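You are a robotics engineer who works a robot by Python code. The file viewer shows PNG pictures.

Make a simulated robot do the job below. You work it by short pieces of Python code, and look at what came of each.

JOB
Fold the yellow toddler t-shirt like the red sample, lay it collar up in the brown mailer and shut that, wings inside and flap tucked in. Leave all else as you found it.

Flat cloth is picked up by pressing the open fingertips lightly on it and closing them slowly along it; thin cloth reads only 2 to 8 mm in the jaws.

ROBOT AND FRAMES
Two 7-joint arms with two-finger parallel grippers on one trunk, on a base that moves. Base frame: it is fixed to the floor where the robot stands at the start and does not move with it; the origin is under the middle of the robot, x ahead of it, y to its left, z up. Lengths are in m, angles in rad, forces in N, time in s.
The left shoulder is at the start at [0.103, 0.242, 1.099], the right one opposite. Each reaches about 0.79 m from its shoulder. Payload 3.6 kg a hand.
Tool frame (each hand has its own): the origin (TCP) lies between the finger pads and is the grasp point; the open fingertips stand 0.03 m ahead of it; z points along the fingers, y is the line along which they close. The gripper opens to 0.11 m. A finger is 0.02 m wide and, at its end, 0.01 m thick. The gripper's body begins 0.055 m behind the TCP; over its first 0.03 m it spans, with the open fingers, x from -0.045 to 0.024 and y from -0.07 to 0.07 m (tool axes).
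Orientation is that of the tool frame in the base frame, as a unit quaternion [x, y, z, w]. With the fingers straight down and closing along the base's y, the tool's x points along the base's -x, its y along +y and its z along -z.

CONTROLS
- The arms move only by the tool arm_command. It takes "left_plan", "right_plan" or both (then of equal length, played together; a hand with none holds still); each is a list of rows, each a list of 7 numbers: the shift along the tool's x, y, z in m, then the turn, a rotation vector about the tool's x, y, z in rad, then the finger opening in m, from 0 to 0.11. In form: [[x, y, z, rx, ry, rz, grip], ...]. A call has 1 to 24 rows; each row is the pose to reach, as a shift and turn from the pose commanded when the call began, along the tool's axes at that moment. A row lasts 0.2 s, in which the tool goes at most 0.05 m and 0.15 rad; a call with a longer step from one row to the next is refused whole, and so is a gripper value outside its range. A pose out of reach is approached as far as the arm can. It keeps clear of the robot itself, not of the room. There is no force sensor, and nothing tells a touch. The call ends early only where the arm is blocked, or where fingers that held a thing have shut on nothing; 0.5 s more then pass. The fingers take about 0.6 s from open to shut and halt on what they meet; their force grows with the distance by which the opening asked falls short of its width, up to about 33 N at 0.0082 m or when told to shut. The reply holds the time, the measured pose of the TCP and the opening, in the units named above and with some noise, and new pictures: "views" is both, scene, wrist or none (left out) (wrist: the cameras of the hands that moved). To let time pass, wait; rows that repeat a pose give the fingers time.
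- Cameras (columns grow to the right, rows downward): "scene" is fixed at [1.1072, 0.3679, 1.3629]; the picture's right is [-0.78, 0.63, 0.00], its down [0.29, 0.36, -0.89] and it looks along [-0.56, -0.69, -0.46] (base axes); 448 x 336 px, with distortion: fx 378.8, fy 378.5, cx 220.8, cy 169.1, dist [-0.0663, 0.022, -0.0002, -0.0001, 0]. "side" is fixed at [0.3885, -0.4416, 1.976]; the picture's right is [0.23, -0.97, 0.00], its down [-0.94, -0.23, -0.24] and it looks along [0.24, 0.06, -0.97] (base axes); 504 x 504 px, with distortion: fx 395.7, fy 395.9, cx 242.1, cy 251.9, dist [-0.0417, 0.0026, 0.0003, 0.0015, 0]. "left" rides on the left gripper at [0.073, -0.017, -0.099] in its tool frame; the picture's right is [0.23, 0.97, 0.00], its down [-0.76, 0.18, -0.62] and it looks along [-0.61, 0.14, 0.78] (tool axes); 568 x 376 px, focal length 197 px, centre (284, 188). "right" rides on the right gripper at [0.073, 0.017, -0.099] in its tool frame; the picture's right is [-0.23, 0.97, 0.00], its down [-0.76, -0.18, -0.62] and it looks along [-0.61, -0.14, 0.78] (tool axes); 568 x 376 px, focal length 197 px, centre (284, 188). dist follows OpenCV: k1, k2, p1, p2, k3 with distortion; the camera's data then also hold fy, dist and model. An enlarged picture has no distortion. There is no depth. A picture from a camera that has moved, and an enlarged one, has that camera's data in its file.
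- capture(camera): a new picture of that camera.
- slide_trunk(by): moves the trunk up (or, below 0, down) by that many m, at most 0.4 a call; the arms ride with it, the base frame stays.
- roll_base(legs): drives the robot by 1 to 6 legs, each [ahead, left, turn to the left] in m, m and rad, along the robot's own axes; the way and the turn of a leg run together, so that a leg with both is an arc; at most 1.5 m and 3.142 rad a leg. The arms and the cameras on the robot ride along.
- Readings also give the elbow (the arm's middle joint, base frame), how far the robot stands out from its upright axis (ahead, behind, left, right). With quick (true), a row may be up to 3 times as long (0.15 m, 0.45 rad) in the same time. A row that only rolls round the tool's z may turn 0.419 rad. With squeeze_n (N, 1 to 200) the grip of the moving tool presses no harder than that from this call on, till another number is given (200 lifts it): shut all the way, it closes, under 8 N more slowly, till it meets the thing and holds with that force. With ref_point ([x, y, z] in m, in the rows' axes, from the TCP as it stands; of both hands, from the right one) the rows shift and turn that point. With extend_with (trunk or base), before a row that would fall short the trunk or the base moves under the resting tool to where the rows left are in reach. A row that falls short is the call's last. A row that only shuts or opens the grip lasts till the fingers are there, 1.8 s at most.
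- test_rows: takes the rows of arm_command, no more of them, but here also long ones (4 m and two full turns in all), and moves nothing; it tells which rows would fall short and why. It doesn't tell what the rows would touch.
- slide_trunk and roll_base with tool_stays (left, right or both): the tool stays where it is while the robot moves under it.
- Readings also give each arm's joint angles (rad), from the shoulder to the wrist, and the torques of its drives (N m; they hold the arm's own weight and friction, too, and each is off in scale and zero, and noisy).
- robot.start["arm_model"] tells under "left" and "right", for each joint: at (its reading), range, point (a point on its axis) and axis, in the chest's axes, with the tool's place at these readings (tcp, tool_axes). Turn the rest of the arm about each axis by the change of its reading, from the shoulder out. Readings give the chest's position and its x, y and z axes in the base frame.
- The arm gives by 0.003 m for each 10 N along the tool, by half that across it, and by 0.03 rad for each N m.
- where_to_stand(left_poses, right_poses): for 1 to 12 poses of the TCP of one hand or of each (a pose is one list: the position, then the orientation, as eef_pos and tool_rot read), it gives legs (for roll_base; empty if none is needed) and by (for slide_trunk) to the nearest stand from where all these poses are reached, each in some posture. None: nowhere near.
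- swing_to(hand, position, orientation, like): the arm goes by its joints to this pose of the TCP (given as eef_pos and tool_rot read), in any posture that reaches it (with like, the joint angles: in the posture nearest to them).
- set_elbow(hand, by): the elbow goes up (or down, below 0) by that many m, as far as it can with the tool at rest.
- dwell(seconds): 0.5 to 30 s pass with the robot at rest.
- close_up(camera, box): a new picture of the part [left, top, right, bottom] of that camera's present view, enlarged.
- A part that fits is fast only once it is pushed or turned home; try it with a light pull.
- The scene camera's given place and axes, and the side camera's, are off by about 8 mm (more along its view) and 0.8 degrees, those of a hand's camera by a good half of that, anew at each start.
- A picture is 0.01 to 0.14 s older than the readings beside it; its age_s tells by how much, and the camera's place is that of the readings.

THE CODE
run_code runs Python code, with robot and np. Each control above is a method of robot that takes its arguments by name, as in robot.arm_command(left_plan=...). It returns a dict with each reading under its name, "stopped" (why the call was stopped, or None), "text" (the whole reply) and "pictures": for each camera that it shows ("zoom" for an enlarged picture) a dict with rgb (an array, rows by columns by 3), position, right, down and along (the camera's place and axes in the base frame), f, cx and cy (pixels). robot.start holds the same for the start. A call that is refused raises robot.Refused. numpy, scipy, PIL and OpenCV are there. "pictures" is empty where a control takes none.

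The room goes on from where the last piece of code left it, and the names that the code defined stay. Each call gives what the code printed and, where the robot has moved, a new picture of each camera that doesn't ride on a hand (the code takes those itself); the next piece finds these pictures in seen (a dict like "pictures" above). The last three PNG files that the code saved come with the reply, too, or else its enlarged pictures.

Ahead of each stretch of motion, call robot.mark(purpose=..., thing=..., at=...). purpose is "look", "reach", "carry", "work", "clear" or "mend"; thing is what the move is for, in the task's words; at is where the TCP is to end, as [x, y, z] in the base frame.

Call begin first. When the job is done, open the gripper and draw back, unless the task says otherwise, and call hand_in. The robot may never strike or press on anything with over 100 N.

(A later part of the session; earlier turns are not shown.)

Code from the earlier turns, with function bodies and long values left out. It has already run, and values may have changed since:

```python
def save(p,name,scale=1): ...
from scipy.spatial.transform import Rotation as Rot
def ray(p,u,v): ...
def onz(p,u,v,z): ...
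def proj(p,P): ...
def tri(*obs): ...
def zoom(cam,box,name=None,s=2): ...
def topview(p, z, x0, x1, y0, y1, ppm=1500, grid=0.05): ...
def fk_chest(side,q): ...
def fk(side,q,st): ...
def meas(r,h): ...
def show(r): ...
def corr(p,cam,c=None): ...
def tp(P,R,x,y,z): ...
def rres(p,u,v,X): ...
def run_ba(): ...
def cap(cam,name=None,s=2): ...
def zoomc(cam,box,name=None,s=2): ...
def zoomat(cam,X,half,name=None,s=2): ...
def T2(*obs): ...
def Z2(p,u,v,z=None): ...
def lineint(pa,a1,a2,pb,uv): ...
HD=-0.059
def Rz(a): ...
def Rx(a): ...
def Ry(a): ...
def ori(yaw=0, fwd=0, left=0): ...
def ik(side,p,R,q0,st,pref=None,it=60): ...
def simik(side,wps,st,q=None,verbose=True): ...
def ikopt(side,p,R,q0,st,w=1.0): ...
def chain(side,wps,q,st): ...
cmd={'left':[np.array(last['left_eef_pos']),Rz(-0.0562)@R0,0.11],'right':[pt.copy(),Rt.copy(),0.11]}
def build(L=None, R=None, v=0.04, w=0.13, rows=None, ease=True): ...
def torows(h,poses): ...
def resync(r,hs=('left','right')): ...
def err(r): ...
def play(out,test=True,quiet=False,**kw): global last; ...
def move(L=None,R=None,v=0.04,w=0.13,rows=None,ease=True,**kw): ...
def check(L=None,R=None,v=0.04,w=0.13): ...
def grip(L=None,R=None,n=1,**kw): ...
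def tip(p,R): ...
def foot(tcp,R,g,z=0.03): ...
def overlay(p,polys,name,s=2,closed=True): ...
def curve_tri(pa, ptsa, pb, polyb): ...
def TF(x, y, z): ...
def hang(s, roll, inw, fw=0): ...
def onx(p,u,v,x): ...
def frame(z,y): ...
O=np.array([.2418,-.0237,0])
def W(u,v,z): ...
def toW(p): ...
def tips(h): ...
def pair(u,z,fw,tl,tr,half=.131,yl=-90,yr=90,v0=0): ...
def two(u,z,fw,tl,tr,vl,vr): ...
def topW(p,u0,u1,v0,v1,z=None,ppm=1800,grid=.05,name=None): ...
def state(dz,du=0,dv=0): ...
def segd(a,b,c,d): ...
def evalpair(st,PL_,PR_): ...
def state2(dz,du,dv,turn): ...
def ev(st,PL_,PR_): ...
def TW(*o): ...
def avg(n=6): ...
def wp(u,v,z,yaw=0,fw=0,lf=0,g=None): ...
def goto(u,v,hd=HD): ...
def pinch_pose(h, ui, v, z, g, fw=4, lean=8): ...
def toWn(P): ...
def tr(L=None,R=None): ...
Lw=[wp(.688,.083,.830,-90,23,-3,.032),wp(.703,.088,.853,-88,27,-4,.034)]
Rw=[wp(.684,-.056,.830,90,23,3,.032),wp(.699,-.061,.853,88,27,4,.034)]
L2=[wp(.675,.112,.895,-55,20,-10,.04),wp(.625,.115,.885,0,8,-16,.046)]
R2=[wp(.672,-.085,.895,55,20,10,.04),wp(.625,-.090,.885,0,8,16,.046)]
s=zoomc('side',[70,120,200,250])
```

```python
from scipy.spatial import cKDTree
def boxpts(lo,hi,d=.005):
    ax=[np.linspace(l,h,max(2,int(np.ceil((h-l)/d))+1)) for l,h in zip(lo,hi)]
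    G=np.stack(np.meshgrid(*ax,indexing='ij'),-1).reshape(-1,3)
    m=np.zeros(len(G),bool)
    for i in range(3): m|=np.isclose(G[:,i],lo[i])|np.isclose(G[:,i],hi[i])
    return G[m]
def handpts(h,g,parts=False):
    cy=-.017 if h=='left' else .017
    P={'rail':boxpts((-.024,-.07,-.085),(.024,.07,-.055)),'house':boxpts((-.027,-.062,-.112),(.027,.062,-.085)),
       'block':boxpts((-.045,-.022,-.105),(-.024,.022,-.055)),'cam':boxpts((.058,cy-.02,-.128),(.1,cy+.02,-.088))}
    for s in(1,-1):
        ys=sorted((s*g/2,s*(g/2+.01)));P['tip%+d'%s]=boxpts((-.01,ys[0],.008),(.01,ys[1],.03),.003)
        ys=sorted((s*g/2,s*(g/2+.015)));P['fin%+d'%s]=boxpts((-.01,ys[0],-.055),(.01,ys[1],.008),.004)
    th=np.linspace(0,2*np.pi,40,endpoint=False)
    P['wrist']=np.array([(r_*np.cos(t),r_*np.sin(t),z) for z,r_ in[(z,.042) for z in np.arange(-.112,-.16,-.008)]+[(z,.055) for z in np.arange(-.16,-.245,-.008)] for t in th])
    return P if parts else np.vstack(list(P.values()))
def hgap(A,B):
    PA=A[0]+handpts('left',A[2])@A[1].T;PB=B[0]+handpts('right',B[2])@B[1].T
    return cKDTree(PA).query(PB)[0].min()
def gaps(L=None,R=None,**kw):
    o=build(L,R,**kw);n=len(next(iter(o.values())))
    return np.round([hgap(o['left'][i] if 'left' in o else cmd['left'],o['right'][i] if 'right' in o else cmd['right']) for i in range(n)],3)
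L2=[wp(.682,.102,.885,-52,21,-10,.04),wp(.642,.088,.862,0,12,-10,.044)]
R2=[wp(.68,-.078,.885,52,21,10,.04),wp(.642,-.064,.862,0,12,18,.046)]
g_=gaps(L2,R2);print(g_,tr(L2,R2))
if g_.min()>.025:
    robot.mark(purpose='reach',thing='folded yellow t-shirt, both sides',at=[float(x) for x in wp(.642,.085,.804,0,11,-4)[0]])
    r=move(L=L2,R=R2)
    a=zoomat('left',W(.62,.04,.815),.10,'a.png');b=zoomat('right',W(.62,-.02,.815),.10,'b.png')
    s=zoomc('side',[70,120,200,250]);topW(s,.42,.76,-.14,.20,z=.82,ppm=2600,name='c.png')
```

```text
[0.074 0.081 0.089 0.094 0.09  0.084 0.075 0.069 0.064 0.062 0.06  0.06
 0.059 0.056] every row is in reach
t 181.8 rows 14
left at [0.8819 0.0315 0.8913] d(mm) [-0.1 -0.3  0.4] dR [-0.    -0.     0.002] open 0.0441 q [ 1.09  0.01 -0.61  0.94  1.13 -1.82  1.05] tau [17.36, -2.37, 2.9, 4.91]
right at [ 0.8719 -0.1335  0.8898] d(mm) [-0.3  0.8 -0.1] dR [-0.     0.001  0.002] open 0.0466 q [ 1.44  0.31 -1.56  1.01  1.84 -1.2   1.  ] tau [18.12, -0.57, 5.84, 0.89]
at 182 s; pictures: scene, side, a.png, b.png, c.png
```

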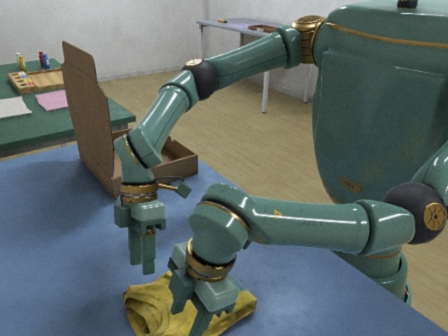

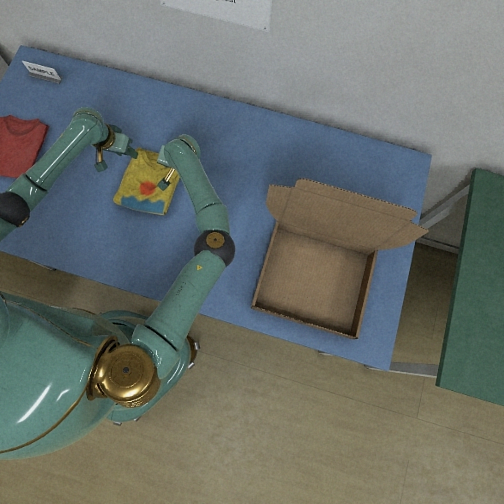

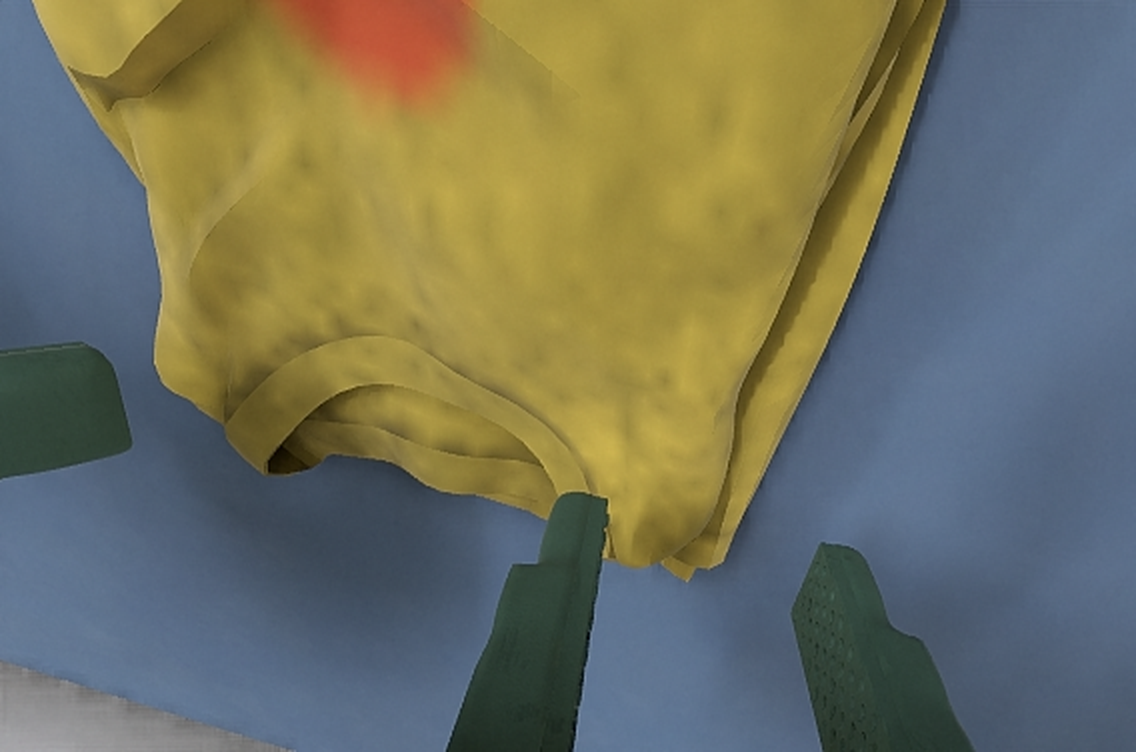

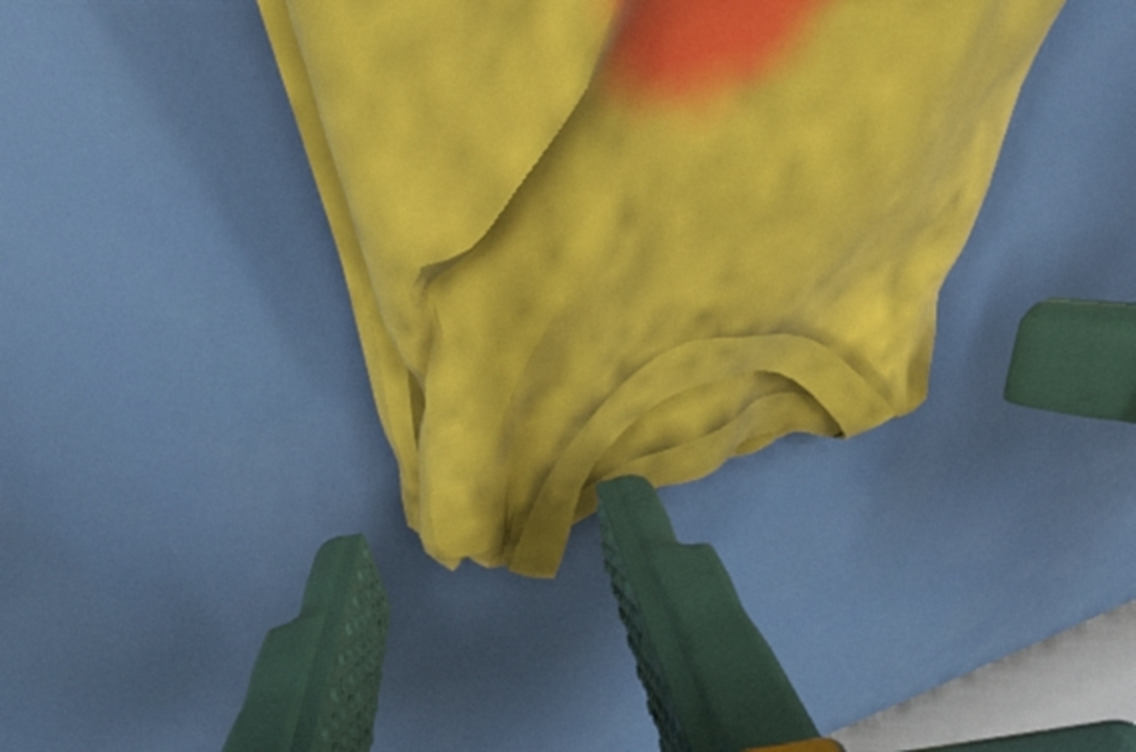

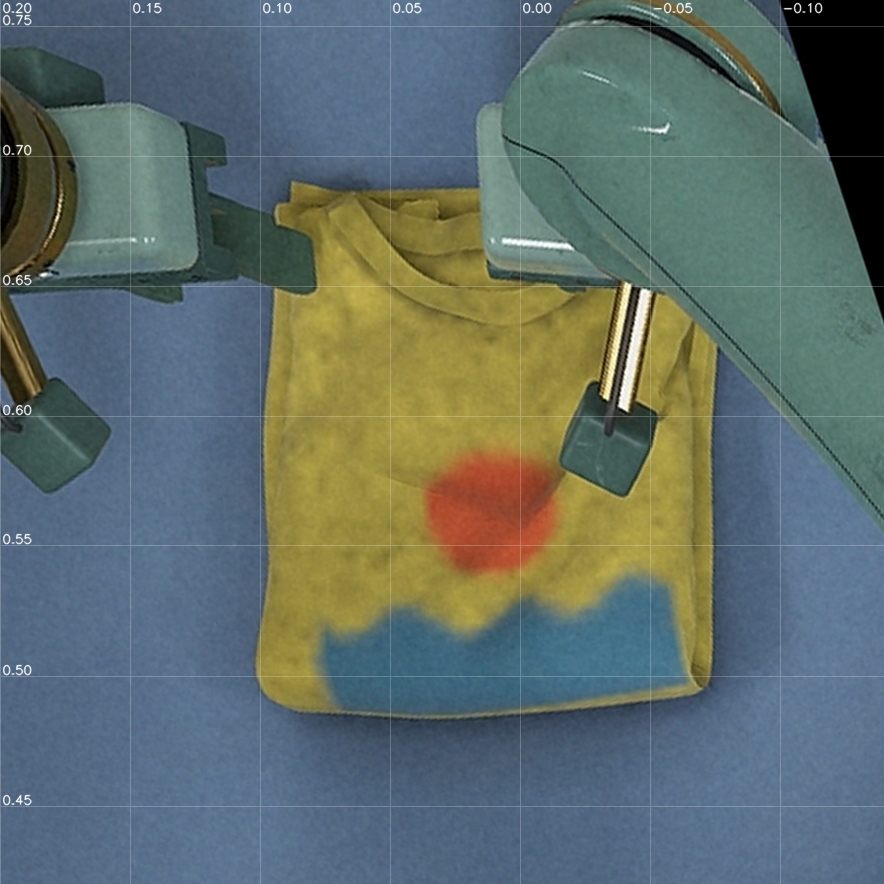

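```python
print('collar R tip',TW((a,268,472),(b,555,577)),'collar R base',TW((a,226,432),(b,510,570)))
print('collar low',TW((a,380,336),(b,750,335)))
print('wrinkle',TW((a,108,108),(b,425,290)))
print('R shoulder',TW((a,155,365),(b,425,545)))
for z in(.806,.812): print('L bottom edge',z,[toW(Z2(a,*p,z)) for p in((722,565),(790,425),(850,290))],'R bottom edge',[toW(Z2(b,*p,z)) for p in((408,525),(385,430),(350,300))])
for z in(.82,.83): print('L top edge',z,[toW(Z2(a,*p,z)) for p in((715,520),(738,395),(790,275))],'R top edge',[toW(Z2(b,*p,z)) for p in((420,500),(425,380),(370,280))])
def sidep(h,u,vi,g,z,lean,fw=11,cg=None):
    s=1 if h=='left' else -1
    return wp(u,vi+s*g/2*np.cos(np.radians(lean)),z,0,fw,-lean*s,g if cg is None else cg)
pl=sidep('left',.636,.061,.046,.805,4);pr=sidep('right',.636,-.034,.048,.805,4)
overlay(a,foot(*pl),'a.png');overlay(b,foot(*pr),'b.png')
for P in (pl,pr): print([toWn(f).mean(0).round(4) for f in foot(*P)],[toWn(f)[:,2].min() for f in foot(*P)])
c=zoomat('scene',W(.62,.0,.82),.09,'c.png')
```

```text
collar R tip (array([ 0.6869, -0.0399,  0.8342]), [0.0003, 0.0003]) collar R base (array([ 0.6795, -0.052 ,  0.8317]), [0.0001, 0.0001])
collar low (array([0.6265, 0.0079, 0.8447]), [0.0008, 0.0008])
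wrinkle (array([ 0.604 , -0.0561,  0.8269]), [0.0013, 0.0013])
R shoulder (array([ 0.6665, -0.0719,  0.8258]), [0.0015, 0.0015])
L bottom edge 0.806 [array([0.6948, 0.0963, 0.806 ]), array([0.6389, 0.1   , 0.806 ]), array([0.6027, 0.1014, 0.806 ])] R bottom edge [array([ 0.6719, -0.073 ,  0.806 ]), array([ 0.6404, -0.0706,  0.806 ]), array([ 0.6074, -0.0688,  0.806 ])]
L bottom edge 0.812 [array([0.6892, 0.0959, 0.812 ]), array([0.6354, 0.0994, 0.812 ]), array([0.6006, 0.1007, 0.812 ])] R bottom edge [array([ 0.6671, -0.0735,  0.812 ]), array([ 0.6368, -0.0712,  0.812 ]), array([ 0.6052, -0.0695,  0.812 ])]
L top edge 0.82 [array([0.6661, 0.0888, 0.82  ]), array([0.6274, 0.0843, 0.82  ]), array([0.5985, 0.0871, 0.82  ])] R top edge [array([ 0.6546, -0.069 ,  0.82  ]), array([ 0.6239, -0.0595,  0.82  ]), array([ 0.5998, -0.0652,  0.82  ])]
L top edge 0.83 [array([0.6579, 0.0884, 0.83  ]), array([0.6219, 0.0843, 0.83  ]), array([0.5949, 0.0868, 0.83  ])] R top edge [array([ 0.6472, -0.0702,  0.83  ]), array([ 0.6186, -0.0614,  0.83  ]), array([ 0.5962, -0.0667,  0.83  ])]
[array([0.6362, 0.1119, 0.803 ]), array([0.6358, 0.056 , 0.807 ])] [np.float64(0.8008), np.float64(0.8047)]
[array([ 0.6358, -0.029 ,  0.807 ]), array([ 0.6362, -0.0869,  0.803 ])] [np.float64(0.8048), np.float64(0.8007)]
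at 182 s; pictures: a.png, b.png, c.png
```

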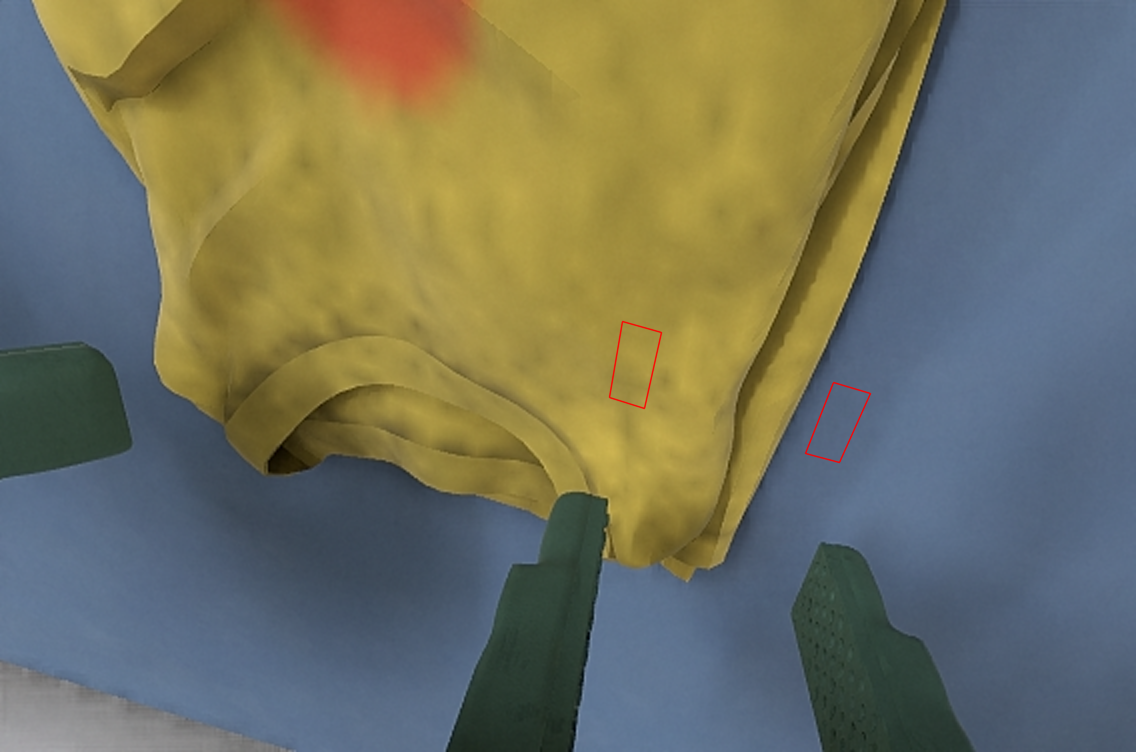

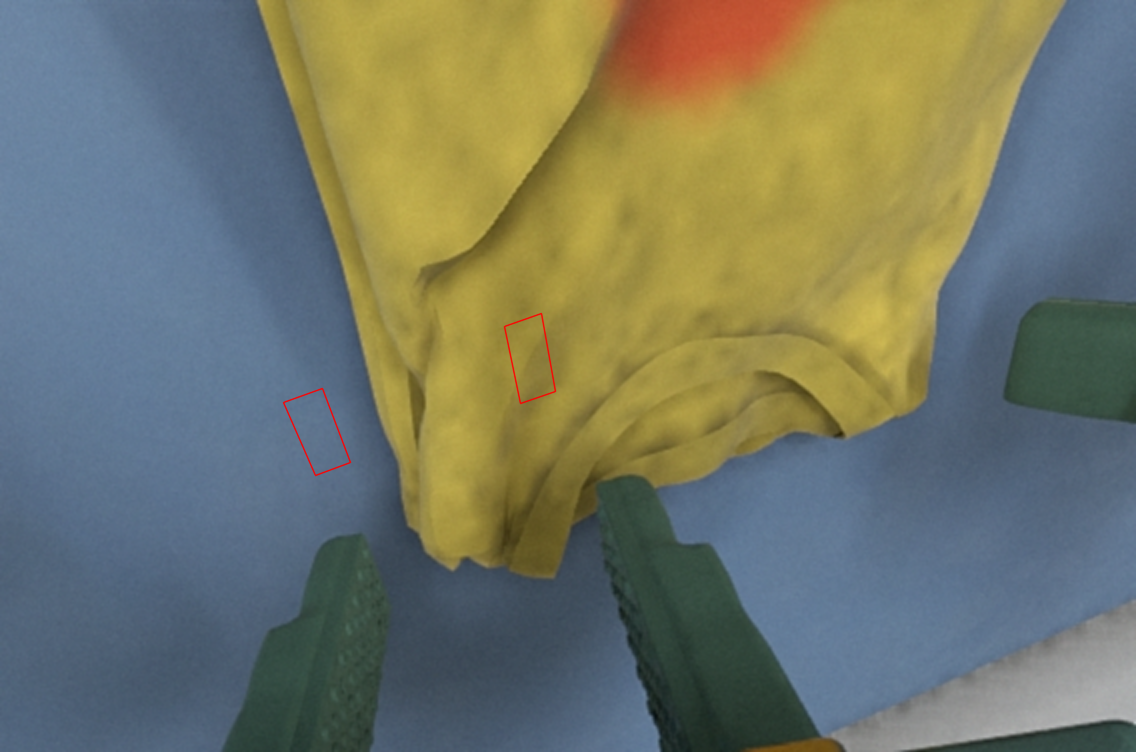

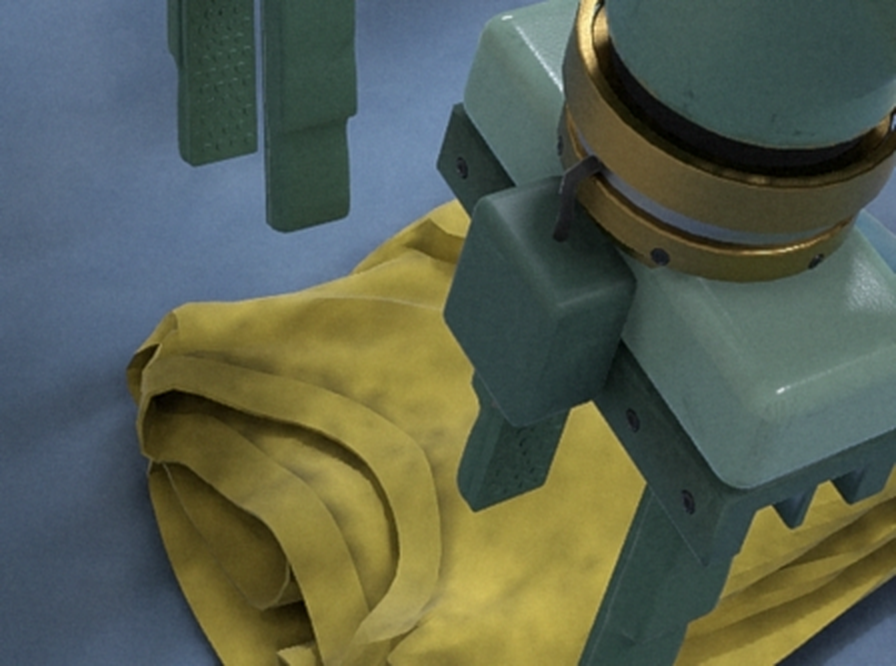

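```python
def sidep2(h,u,vi,g,zlow,lean,fw=11,cg=None):
    P=sidep(h,u,vi,g,.81,lean,fw)
    zl=min(f[:,2].min() for f in foot(*P))
    return (P[0]+[0,0,zlow-zl],P[1],g if cg is None else cg)
U=.636
Ld=[sidep2('left',U,.060,.046,.825,6),sidep2('left',U,.060,.046,.8012,6)]
Rd=[sidep2('right',U,-.036,.046,.825,7),sidep2('right',U,-.036,.046,.8012,6)]
seq=[(.039,8,.039),(.032,10.5,.032),(.025,13,.025),(.018,15.5,.018),(.013,17.5,.012),(.012,18,.006),(.012,18,0)]
Lc=[sidep2('left',U,.060,g,.8012,l,cg=cg) for g,l,cg in seq];Rc=[sidep2('right',U,-.036,g,.8012,l,cg=cg) for g,l,cg in seq]
print(gaps(Ld,Rd),[round(hgap(x,y),3) for x,y in zip(Lc,Rc)],tr(Ld+Lc,Rd+Rc))
r=move(L=Ld,R=Rd,v=[.018,.008])
a=zoomat('left',W(.63,.07,.815),.06,'a.png');b=zoomat('right',W(.63,-.045,.815),.06,'b.png')
```

```text
[0.036 0.022 0.02 ] [np.float64(0.019), np.float64(0.02), np.float64(0.021), np.float64(0.022), np.float64(0.024), np.float64(0.025), np.float64(0.025)] every row is in reach
t 183.2 rows 5
left at [0.8759 0.0244 0.8394] d(mm) [-0.2 -0.6  3.6] dR [-0.001  0.002 -0.006] open 0.0473 q [ 1.09 -0.04 -0.68  0.76  1.02 -1.66  0.97] tau [13.75, -1.66, 2.04, 4.11]
right at [ 0.8666 -0.1213  0.8373] d(mm) [-0.7  1.4  1.5] dR [ 0.001  0.001 -0.001] open 0.0464 q [ 1.41  0.13 -1.65  0.81  1.73 -1.26  1.08] tau [15.26, -0.31, 3.56, 0.85]
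at 183 s; pictures: scene, side, a.png, b.png
```

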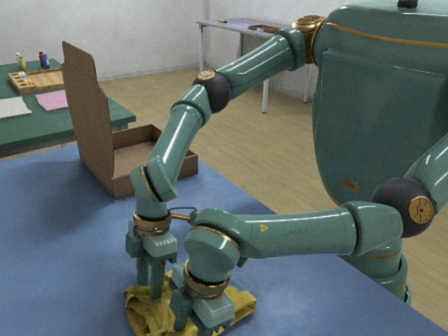

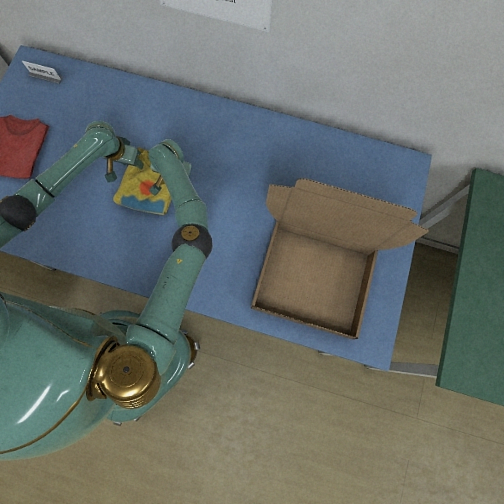

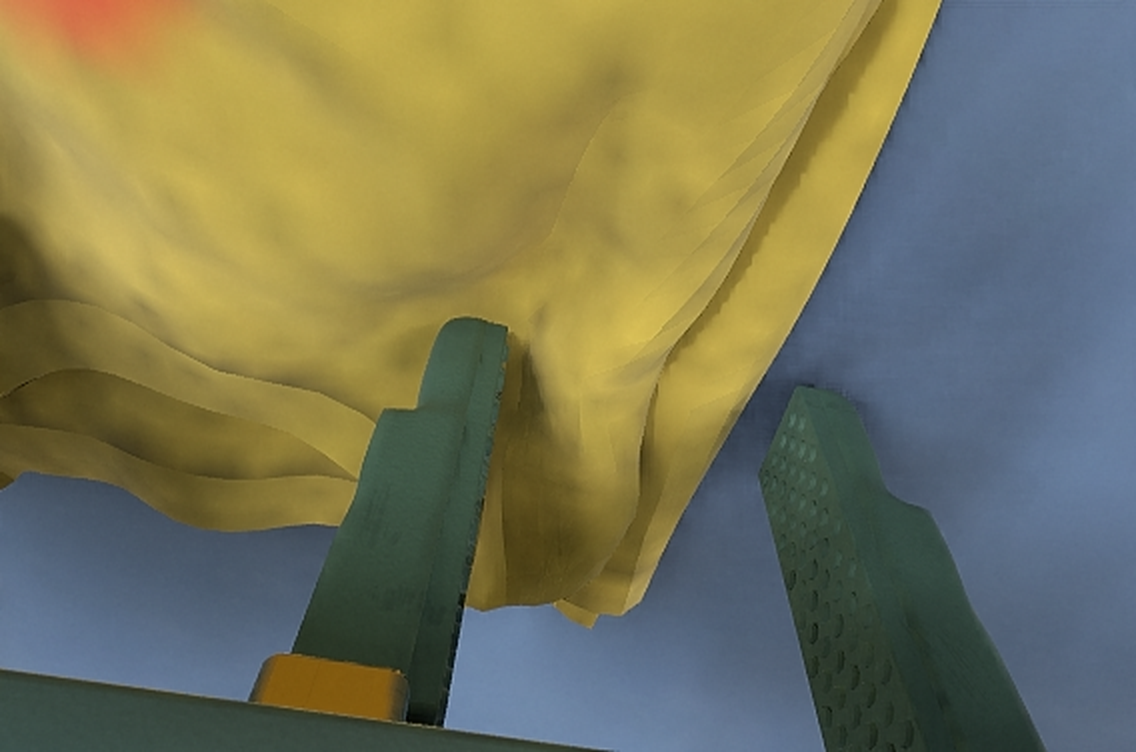

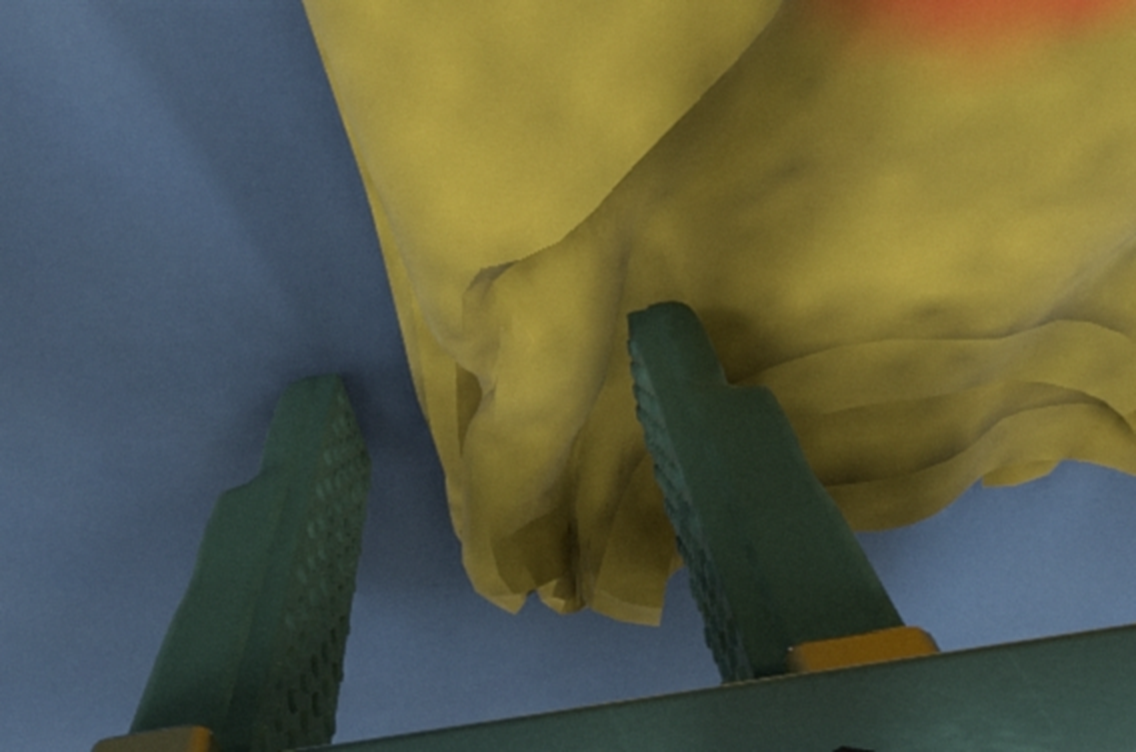

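```python
Lc=[sidep2('left',U,.060,g,.8024,l,cg=cg) for g,l,cg in seq]
r=play({'left':Lc,'right':Rc})
a=zoomat('left',W(.63,.065,.815),.06,'a.png');b=zoomat('right',W(.63,-.04,.815),.06,'b.png')
c=zoomat('scene',W(.62,.0,.84),.12,'c.png')
```

```text
t 189.8 rows 7
left at [0.8754 0.0141 0.8394] d(mm) [-0.1  0.2  2.2] dR [-0.003 -0.004  0.004] open 0.0086 q [ 1.03 -0.01 -0.59  0.82  1.12 -1.57  0.86] tau [14.69, -2.79, 2.04, 4.66]
right at [ 0.8673 -0.1116  0.8369] d(mm) [-0.8  0.1  0.9] dR [ 0.002  0.001 -0.006] open 0.0063 q [ 1.36  0.21 -1.58  0.85  1.82 -1.12  0.92] tau [16.36, -0.84, 4.38, 0.64]
at 192 s; pictures: scene, side, a.png, b.png, c.png
```

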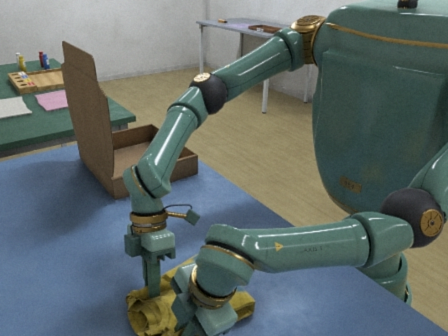

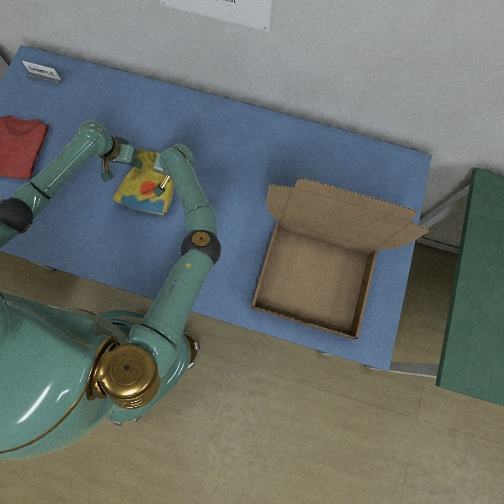

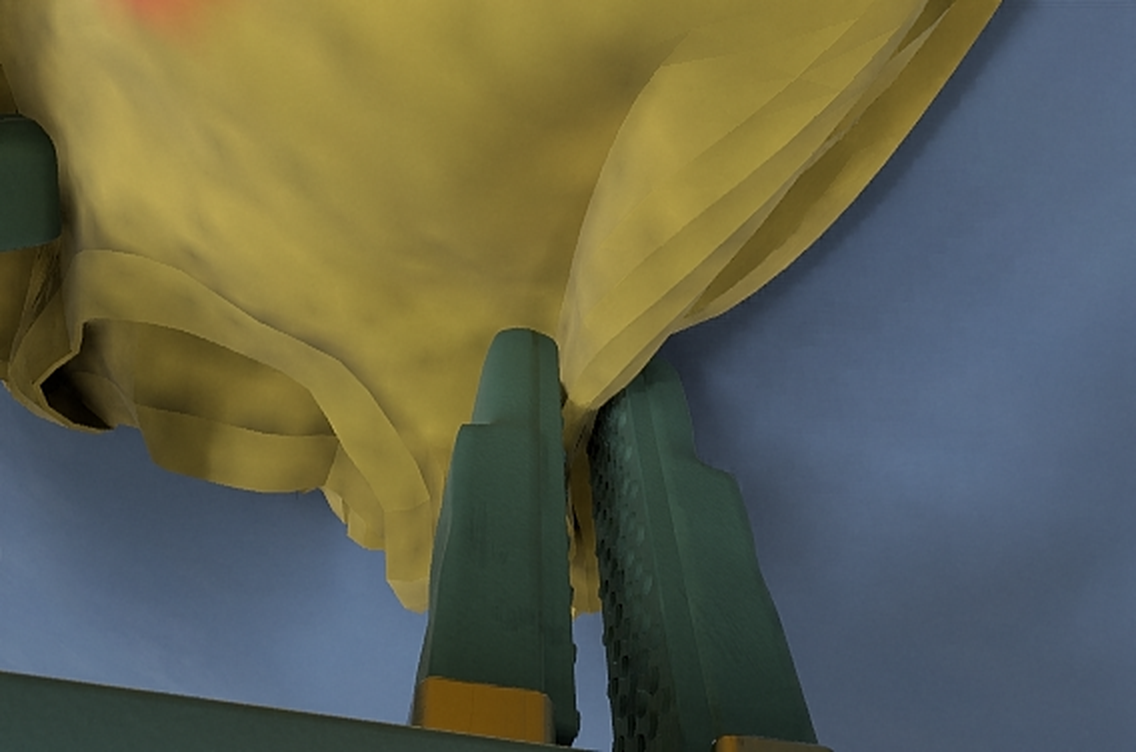

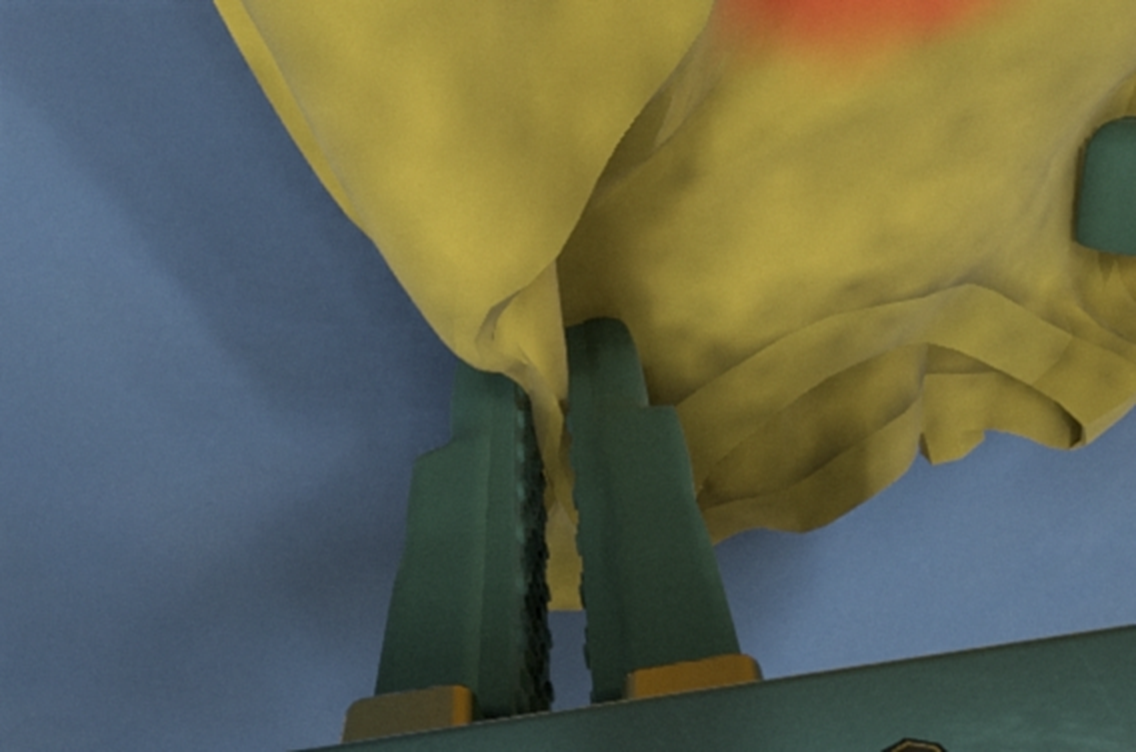

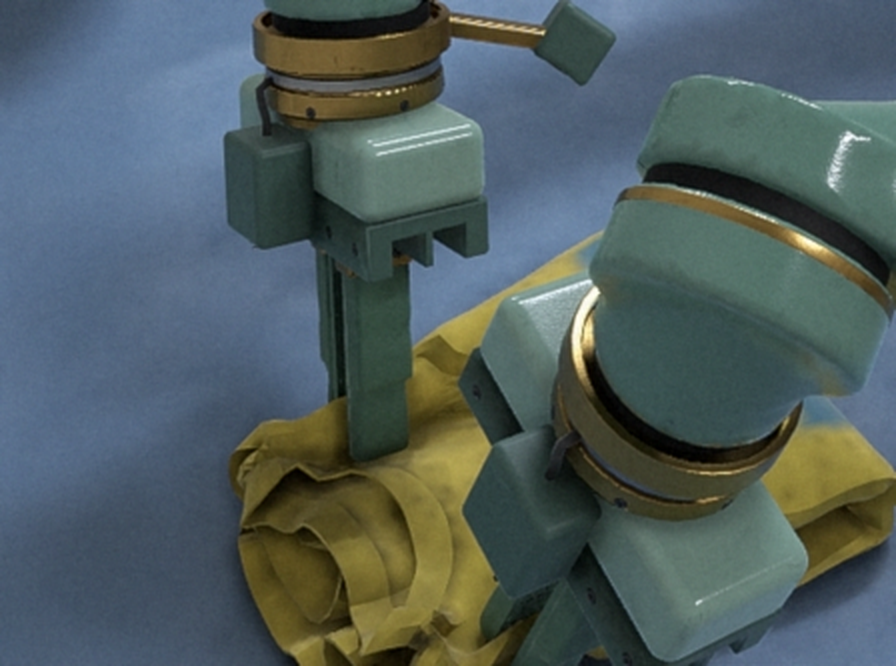

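```python
G0={h:(cmd[h][0].copy(),cmd[h][1].copy()) for h in('left','right')};M0=(tips('left')+tips('right'))/2;print(toW(M0),toW(tips('left')),toW(tips('right')))
def pair(u,v,z,dfw=0,dyaw=0,g=0):
    D=Rz(HD)@Rz(np.radians(dyaw))@Rot.from_rotvec(np.radians([0,-dfw,0])).as_matrix()@Rz(-HD);M=W(u,v,z)
    return [(M+D@(G0[h][0]-M0),D@G0[h][1],g) for h in('left','right')]
def mv2(P,**kw): return move(L=[p[0] for p in P],R=[p[1] for p in P],**kw)
robot.mark(purpose='carry',thing='folded yellow t-shirt into the brown mailer',at=[float(x) for x in W(.48,-.56,.85)])
r=mv2([pair(.622,.012,.872,7)],v=.016)
a=zoomat('left',W(.61,.04,.85),.09,'a.png');b=zoomat('right',W(.61,-.02,.85),.09,'b.png')
c=zoomat('scene',W(.60,.0,.85),.12,'c.png')
```

```text
[0.636  0.012  0.8086] [0.636  0.0657 0.8092] [ 0.636  -0.0417  0.808 ]
t 194.5 rows 5
left at [0.8578 0.0148 0.8998] d(mm) [-0.3 -0.1  0.1] dR [-0.003  0.001 -0.002] open 0.008 q [ 0.96  0.1  -0.62  1.24  1.17 -1.74  1.09] tau [16.16, -2.28, 3.81, 5.79]
right at [ 0.8503 -0.1095  0.8986] d(mm) [-0.5  1.2  0.1] dR [ 0.002  0.004 -0.005] open 0.0061 q [ 1.47  0.38 -1.62  1.26  1.64 -1.09  1.22] tau [17.0, -0.53, 7.02, 0.67]
at 195 s; pictures: scene, side, a.png, b.png, c.png
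```

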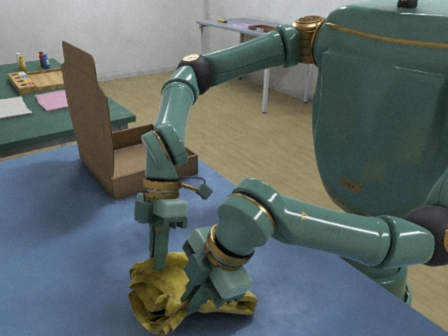

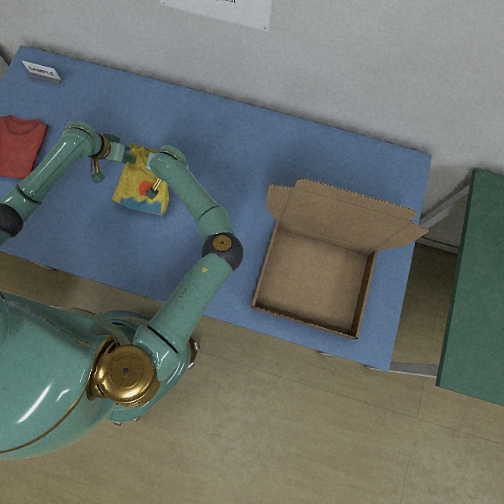

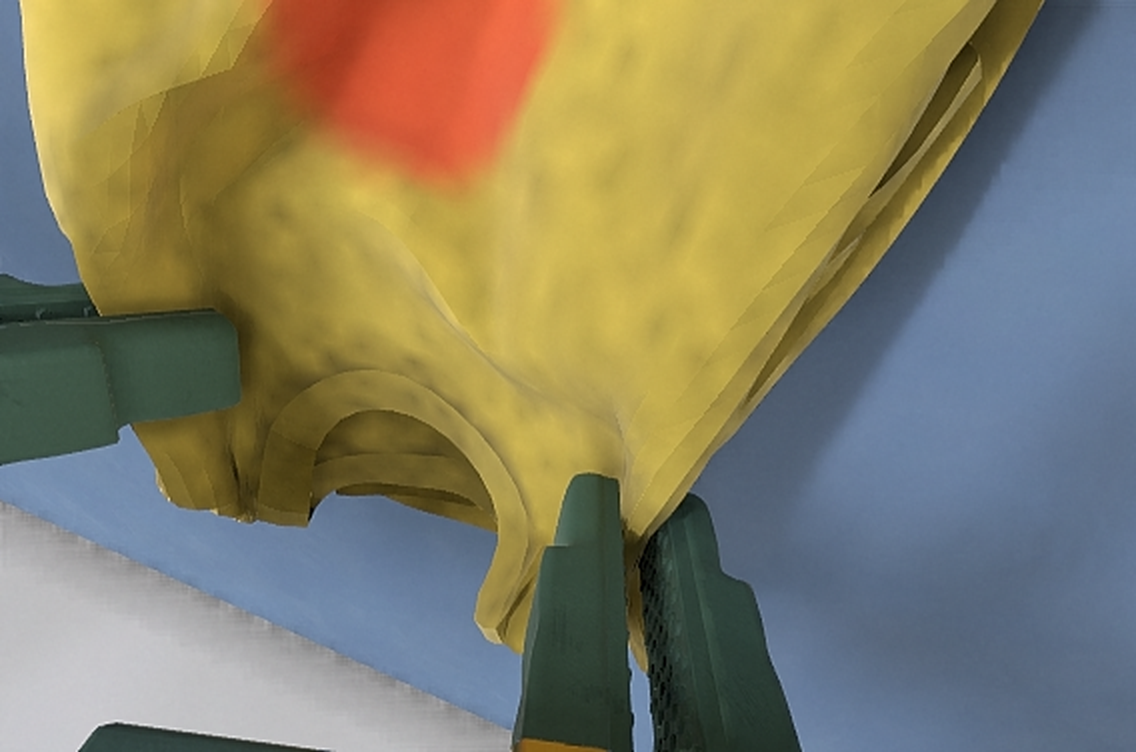

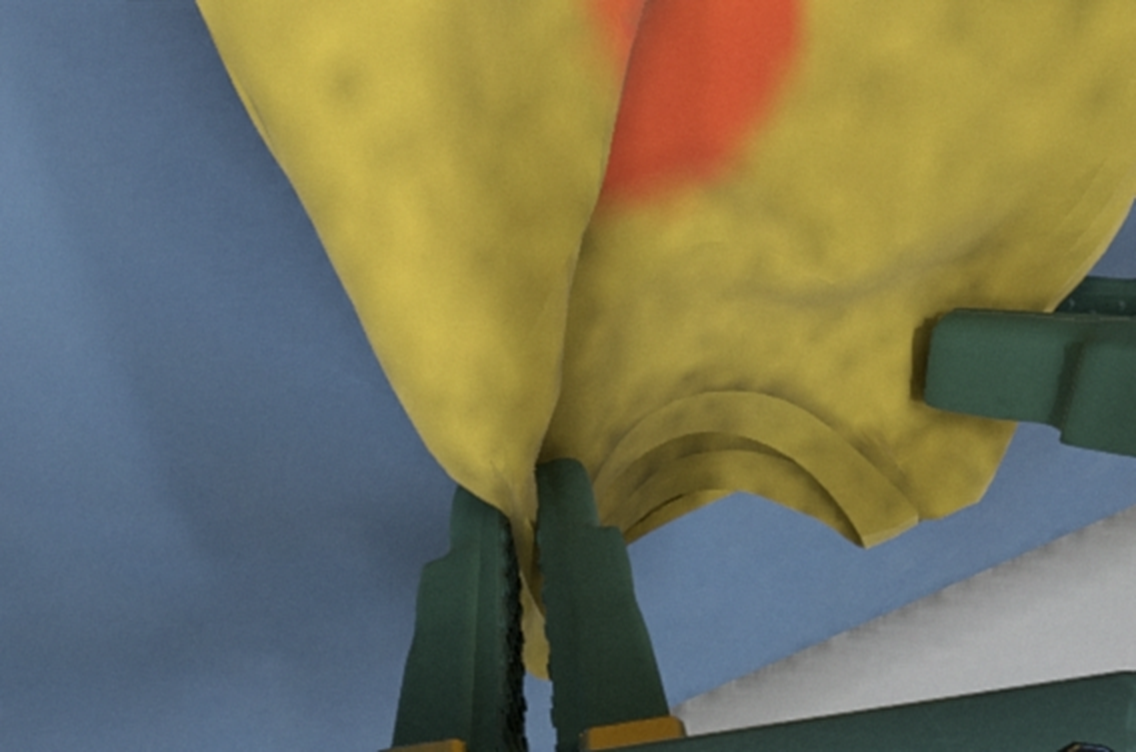

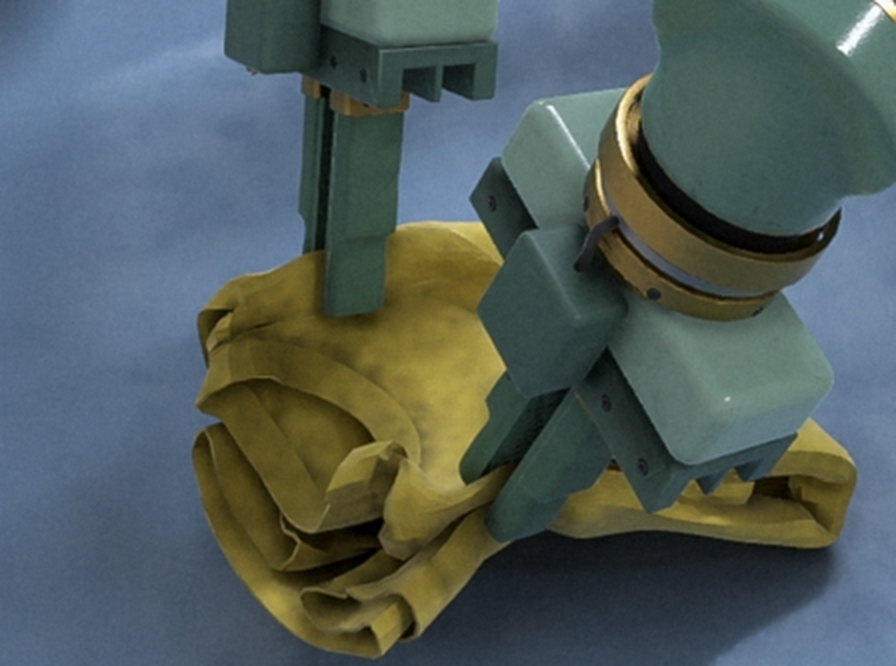

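```python
r=mv2([pair(.575,.012,.945,14),pair(.51,.012,1.005,15),pair(.475,.012,1.03,14)],v=.025)
a=cap('left','a.png');c=zoomat('scene',W(.46,.0,.96),.17,'c.png')
```

```text
t 196.9 rows 9
left at [0.708  0.0242 1.0565] d(mm) [-0.   0.4  0.1] dR [-0.     0.     0.003] open 0.008 q [ 1.02  0.33 -0.74  2.13  1.75 -2.42  2.06] tau [12.82, -1.11, 5.3, 1.88]
right at [ 0.7009 -0.101   1.0554] d(mm) [-0.   0.8  0.2] dR [ 0.001 -0.002 -0.003] open 0.0061 q [ 1.83  0.66 -1.65  2.14  1.61 -1.38  1.94] tau [12.61, -0.85, 7.04, -1.22]
at 197 s; pictures: scene, side, a.png, c.png
```

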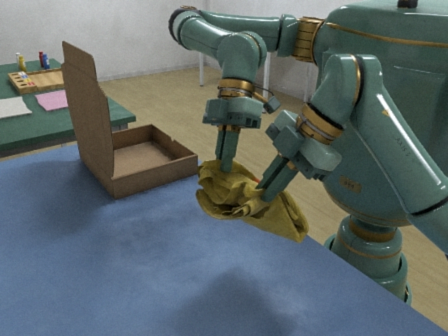

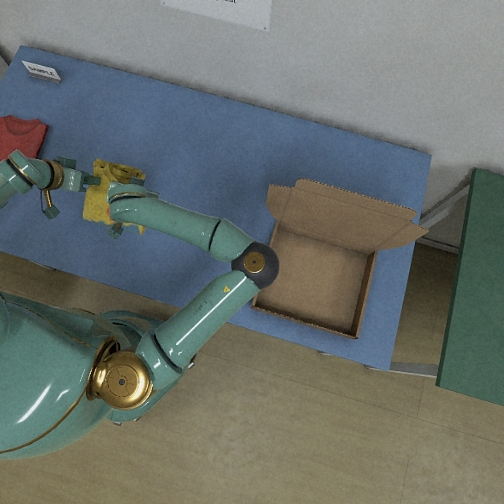

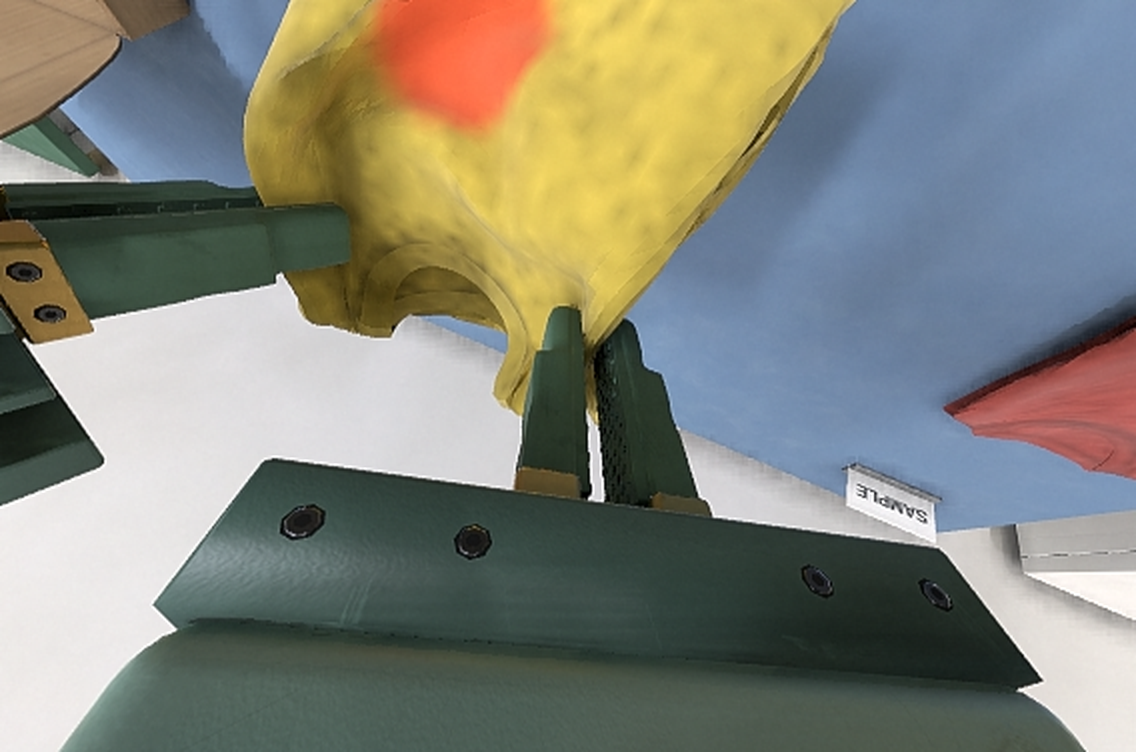

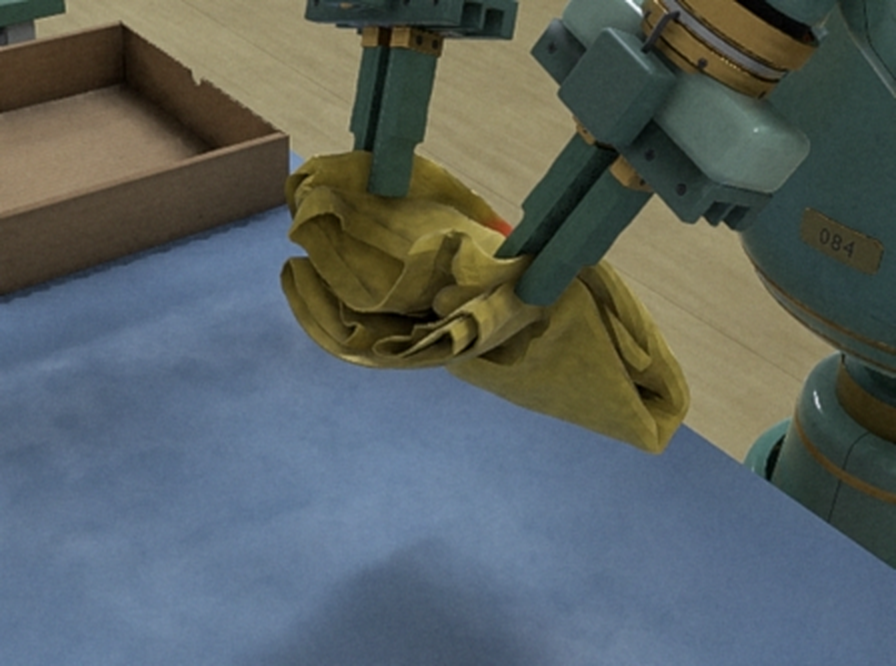

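```python
def rayW(p,u,v):
    X1=onz(p,u/2,v/2,0.8);o=toWn(p['position']);d=toWn(X1)-o
    return o,d/np.linalg.norm(d)
def rayd(p,u,v):
    d=p['along']+ (u/2-p['cx'])/p['f']*p['right']+(v/2-p['cy'])/p['f']*p['down'];d=Rz(-HD)@d
    return Rz(-HD)@(p['position']-O),d/np.linalg.norm(d)
def onax(p,u,v,ax,val):
    o,d=rayd(p,u,v);return (o+d*(val-o[ax])/d[ax]).round(4)
print(rayW(c,657,452),rayd(c,657,452))
print('low',onax(c,657,452,1,.095),'fold',onax(c,690,400,1,.095))
ms=zoomc('side',[240,160,440,360],'a.png');mc=zoomc('scene',[20,30,240,195],'b.png')
mr=zoomat('right',W(.56,-.5,1.0),.2,'c.png')
```

```text
(array([0.8393, 0.4484, 1.3557]), array([-0.61610958, -0.4932192 , -0.61412035])) (array([0.83932235, 0.44842837, 1.35567332]), array([-0.61611754, -0.4932749 , -0.61406763]))
low [0.3979 0.095  0.9157] fold [0.378  0.095  0.9397]
at 197 s; pictures: a.png, b.png, c.png
```

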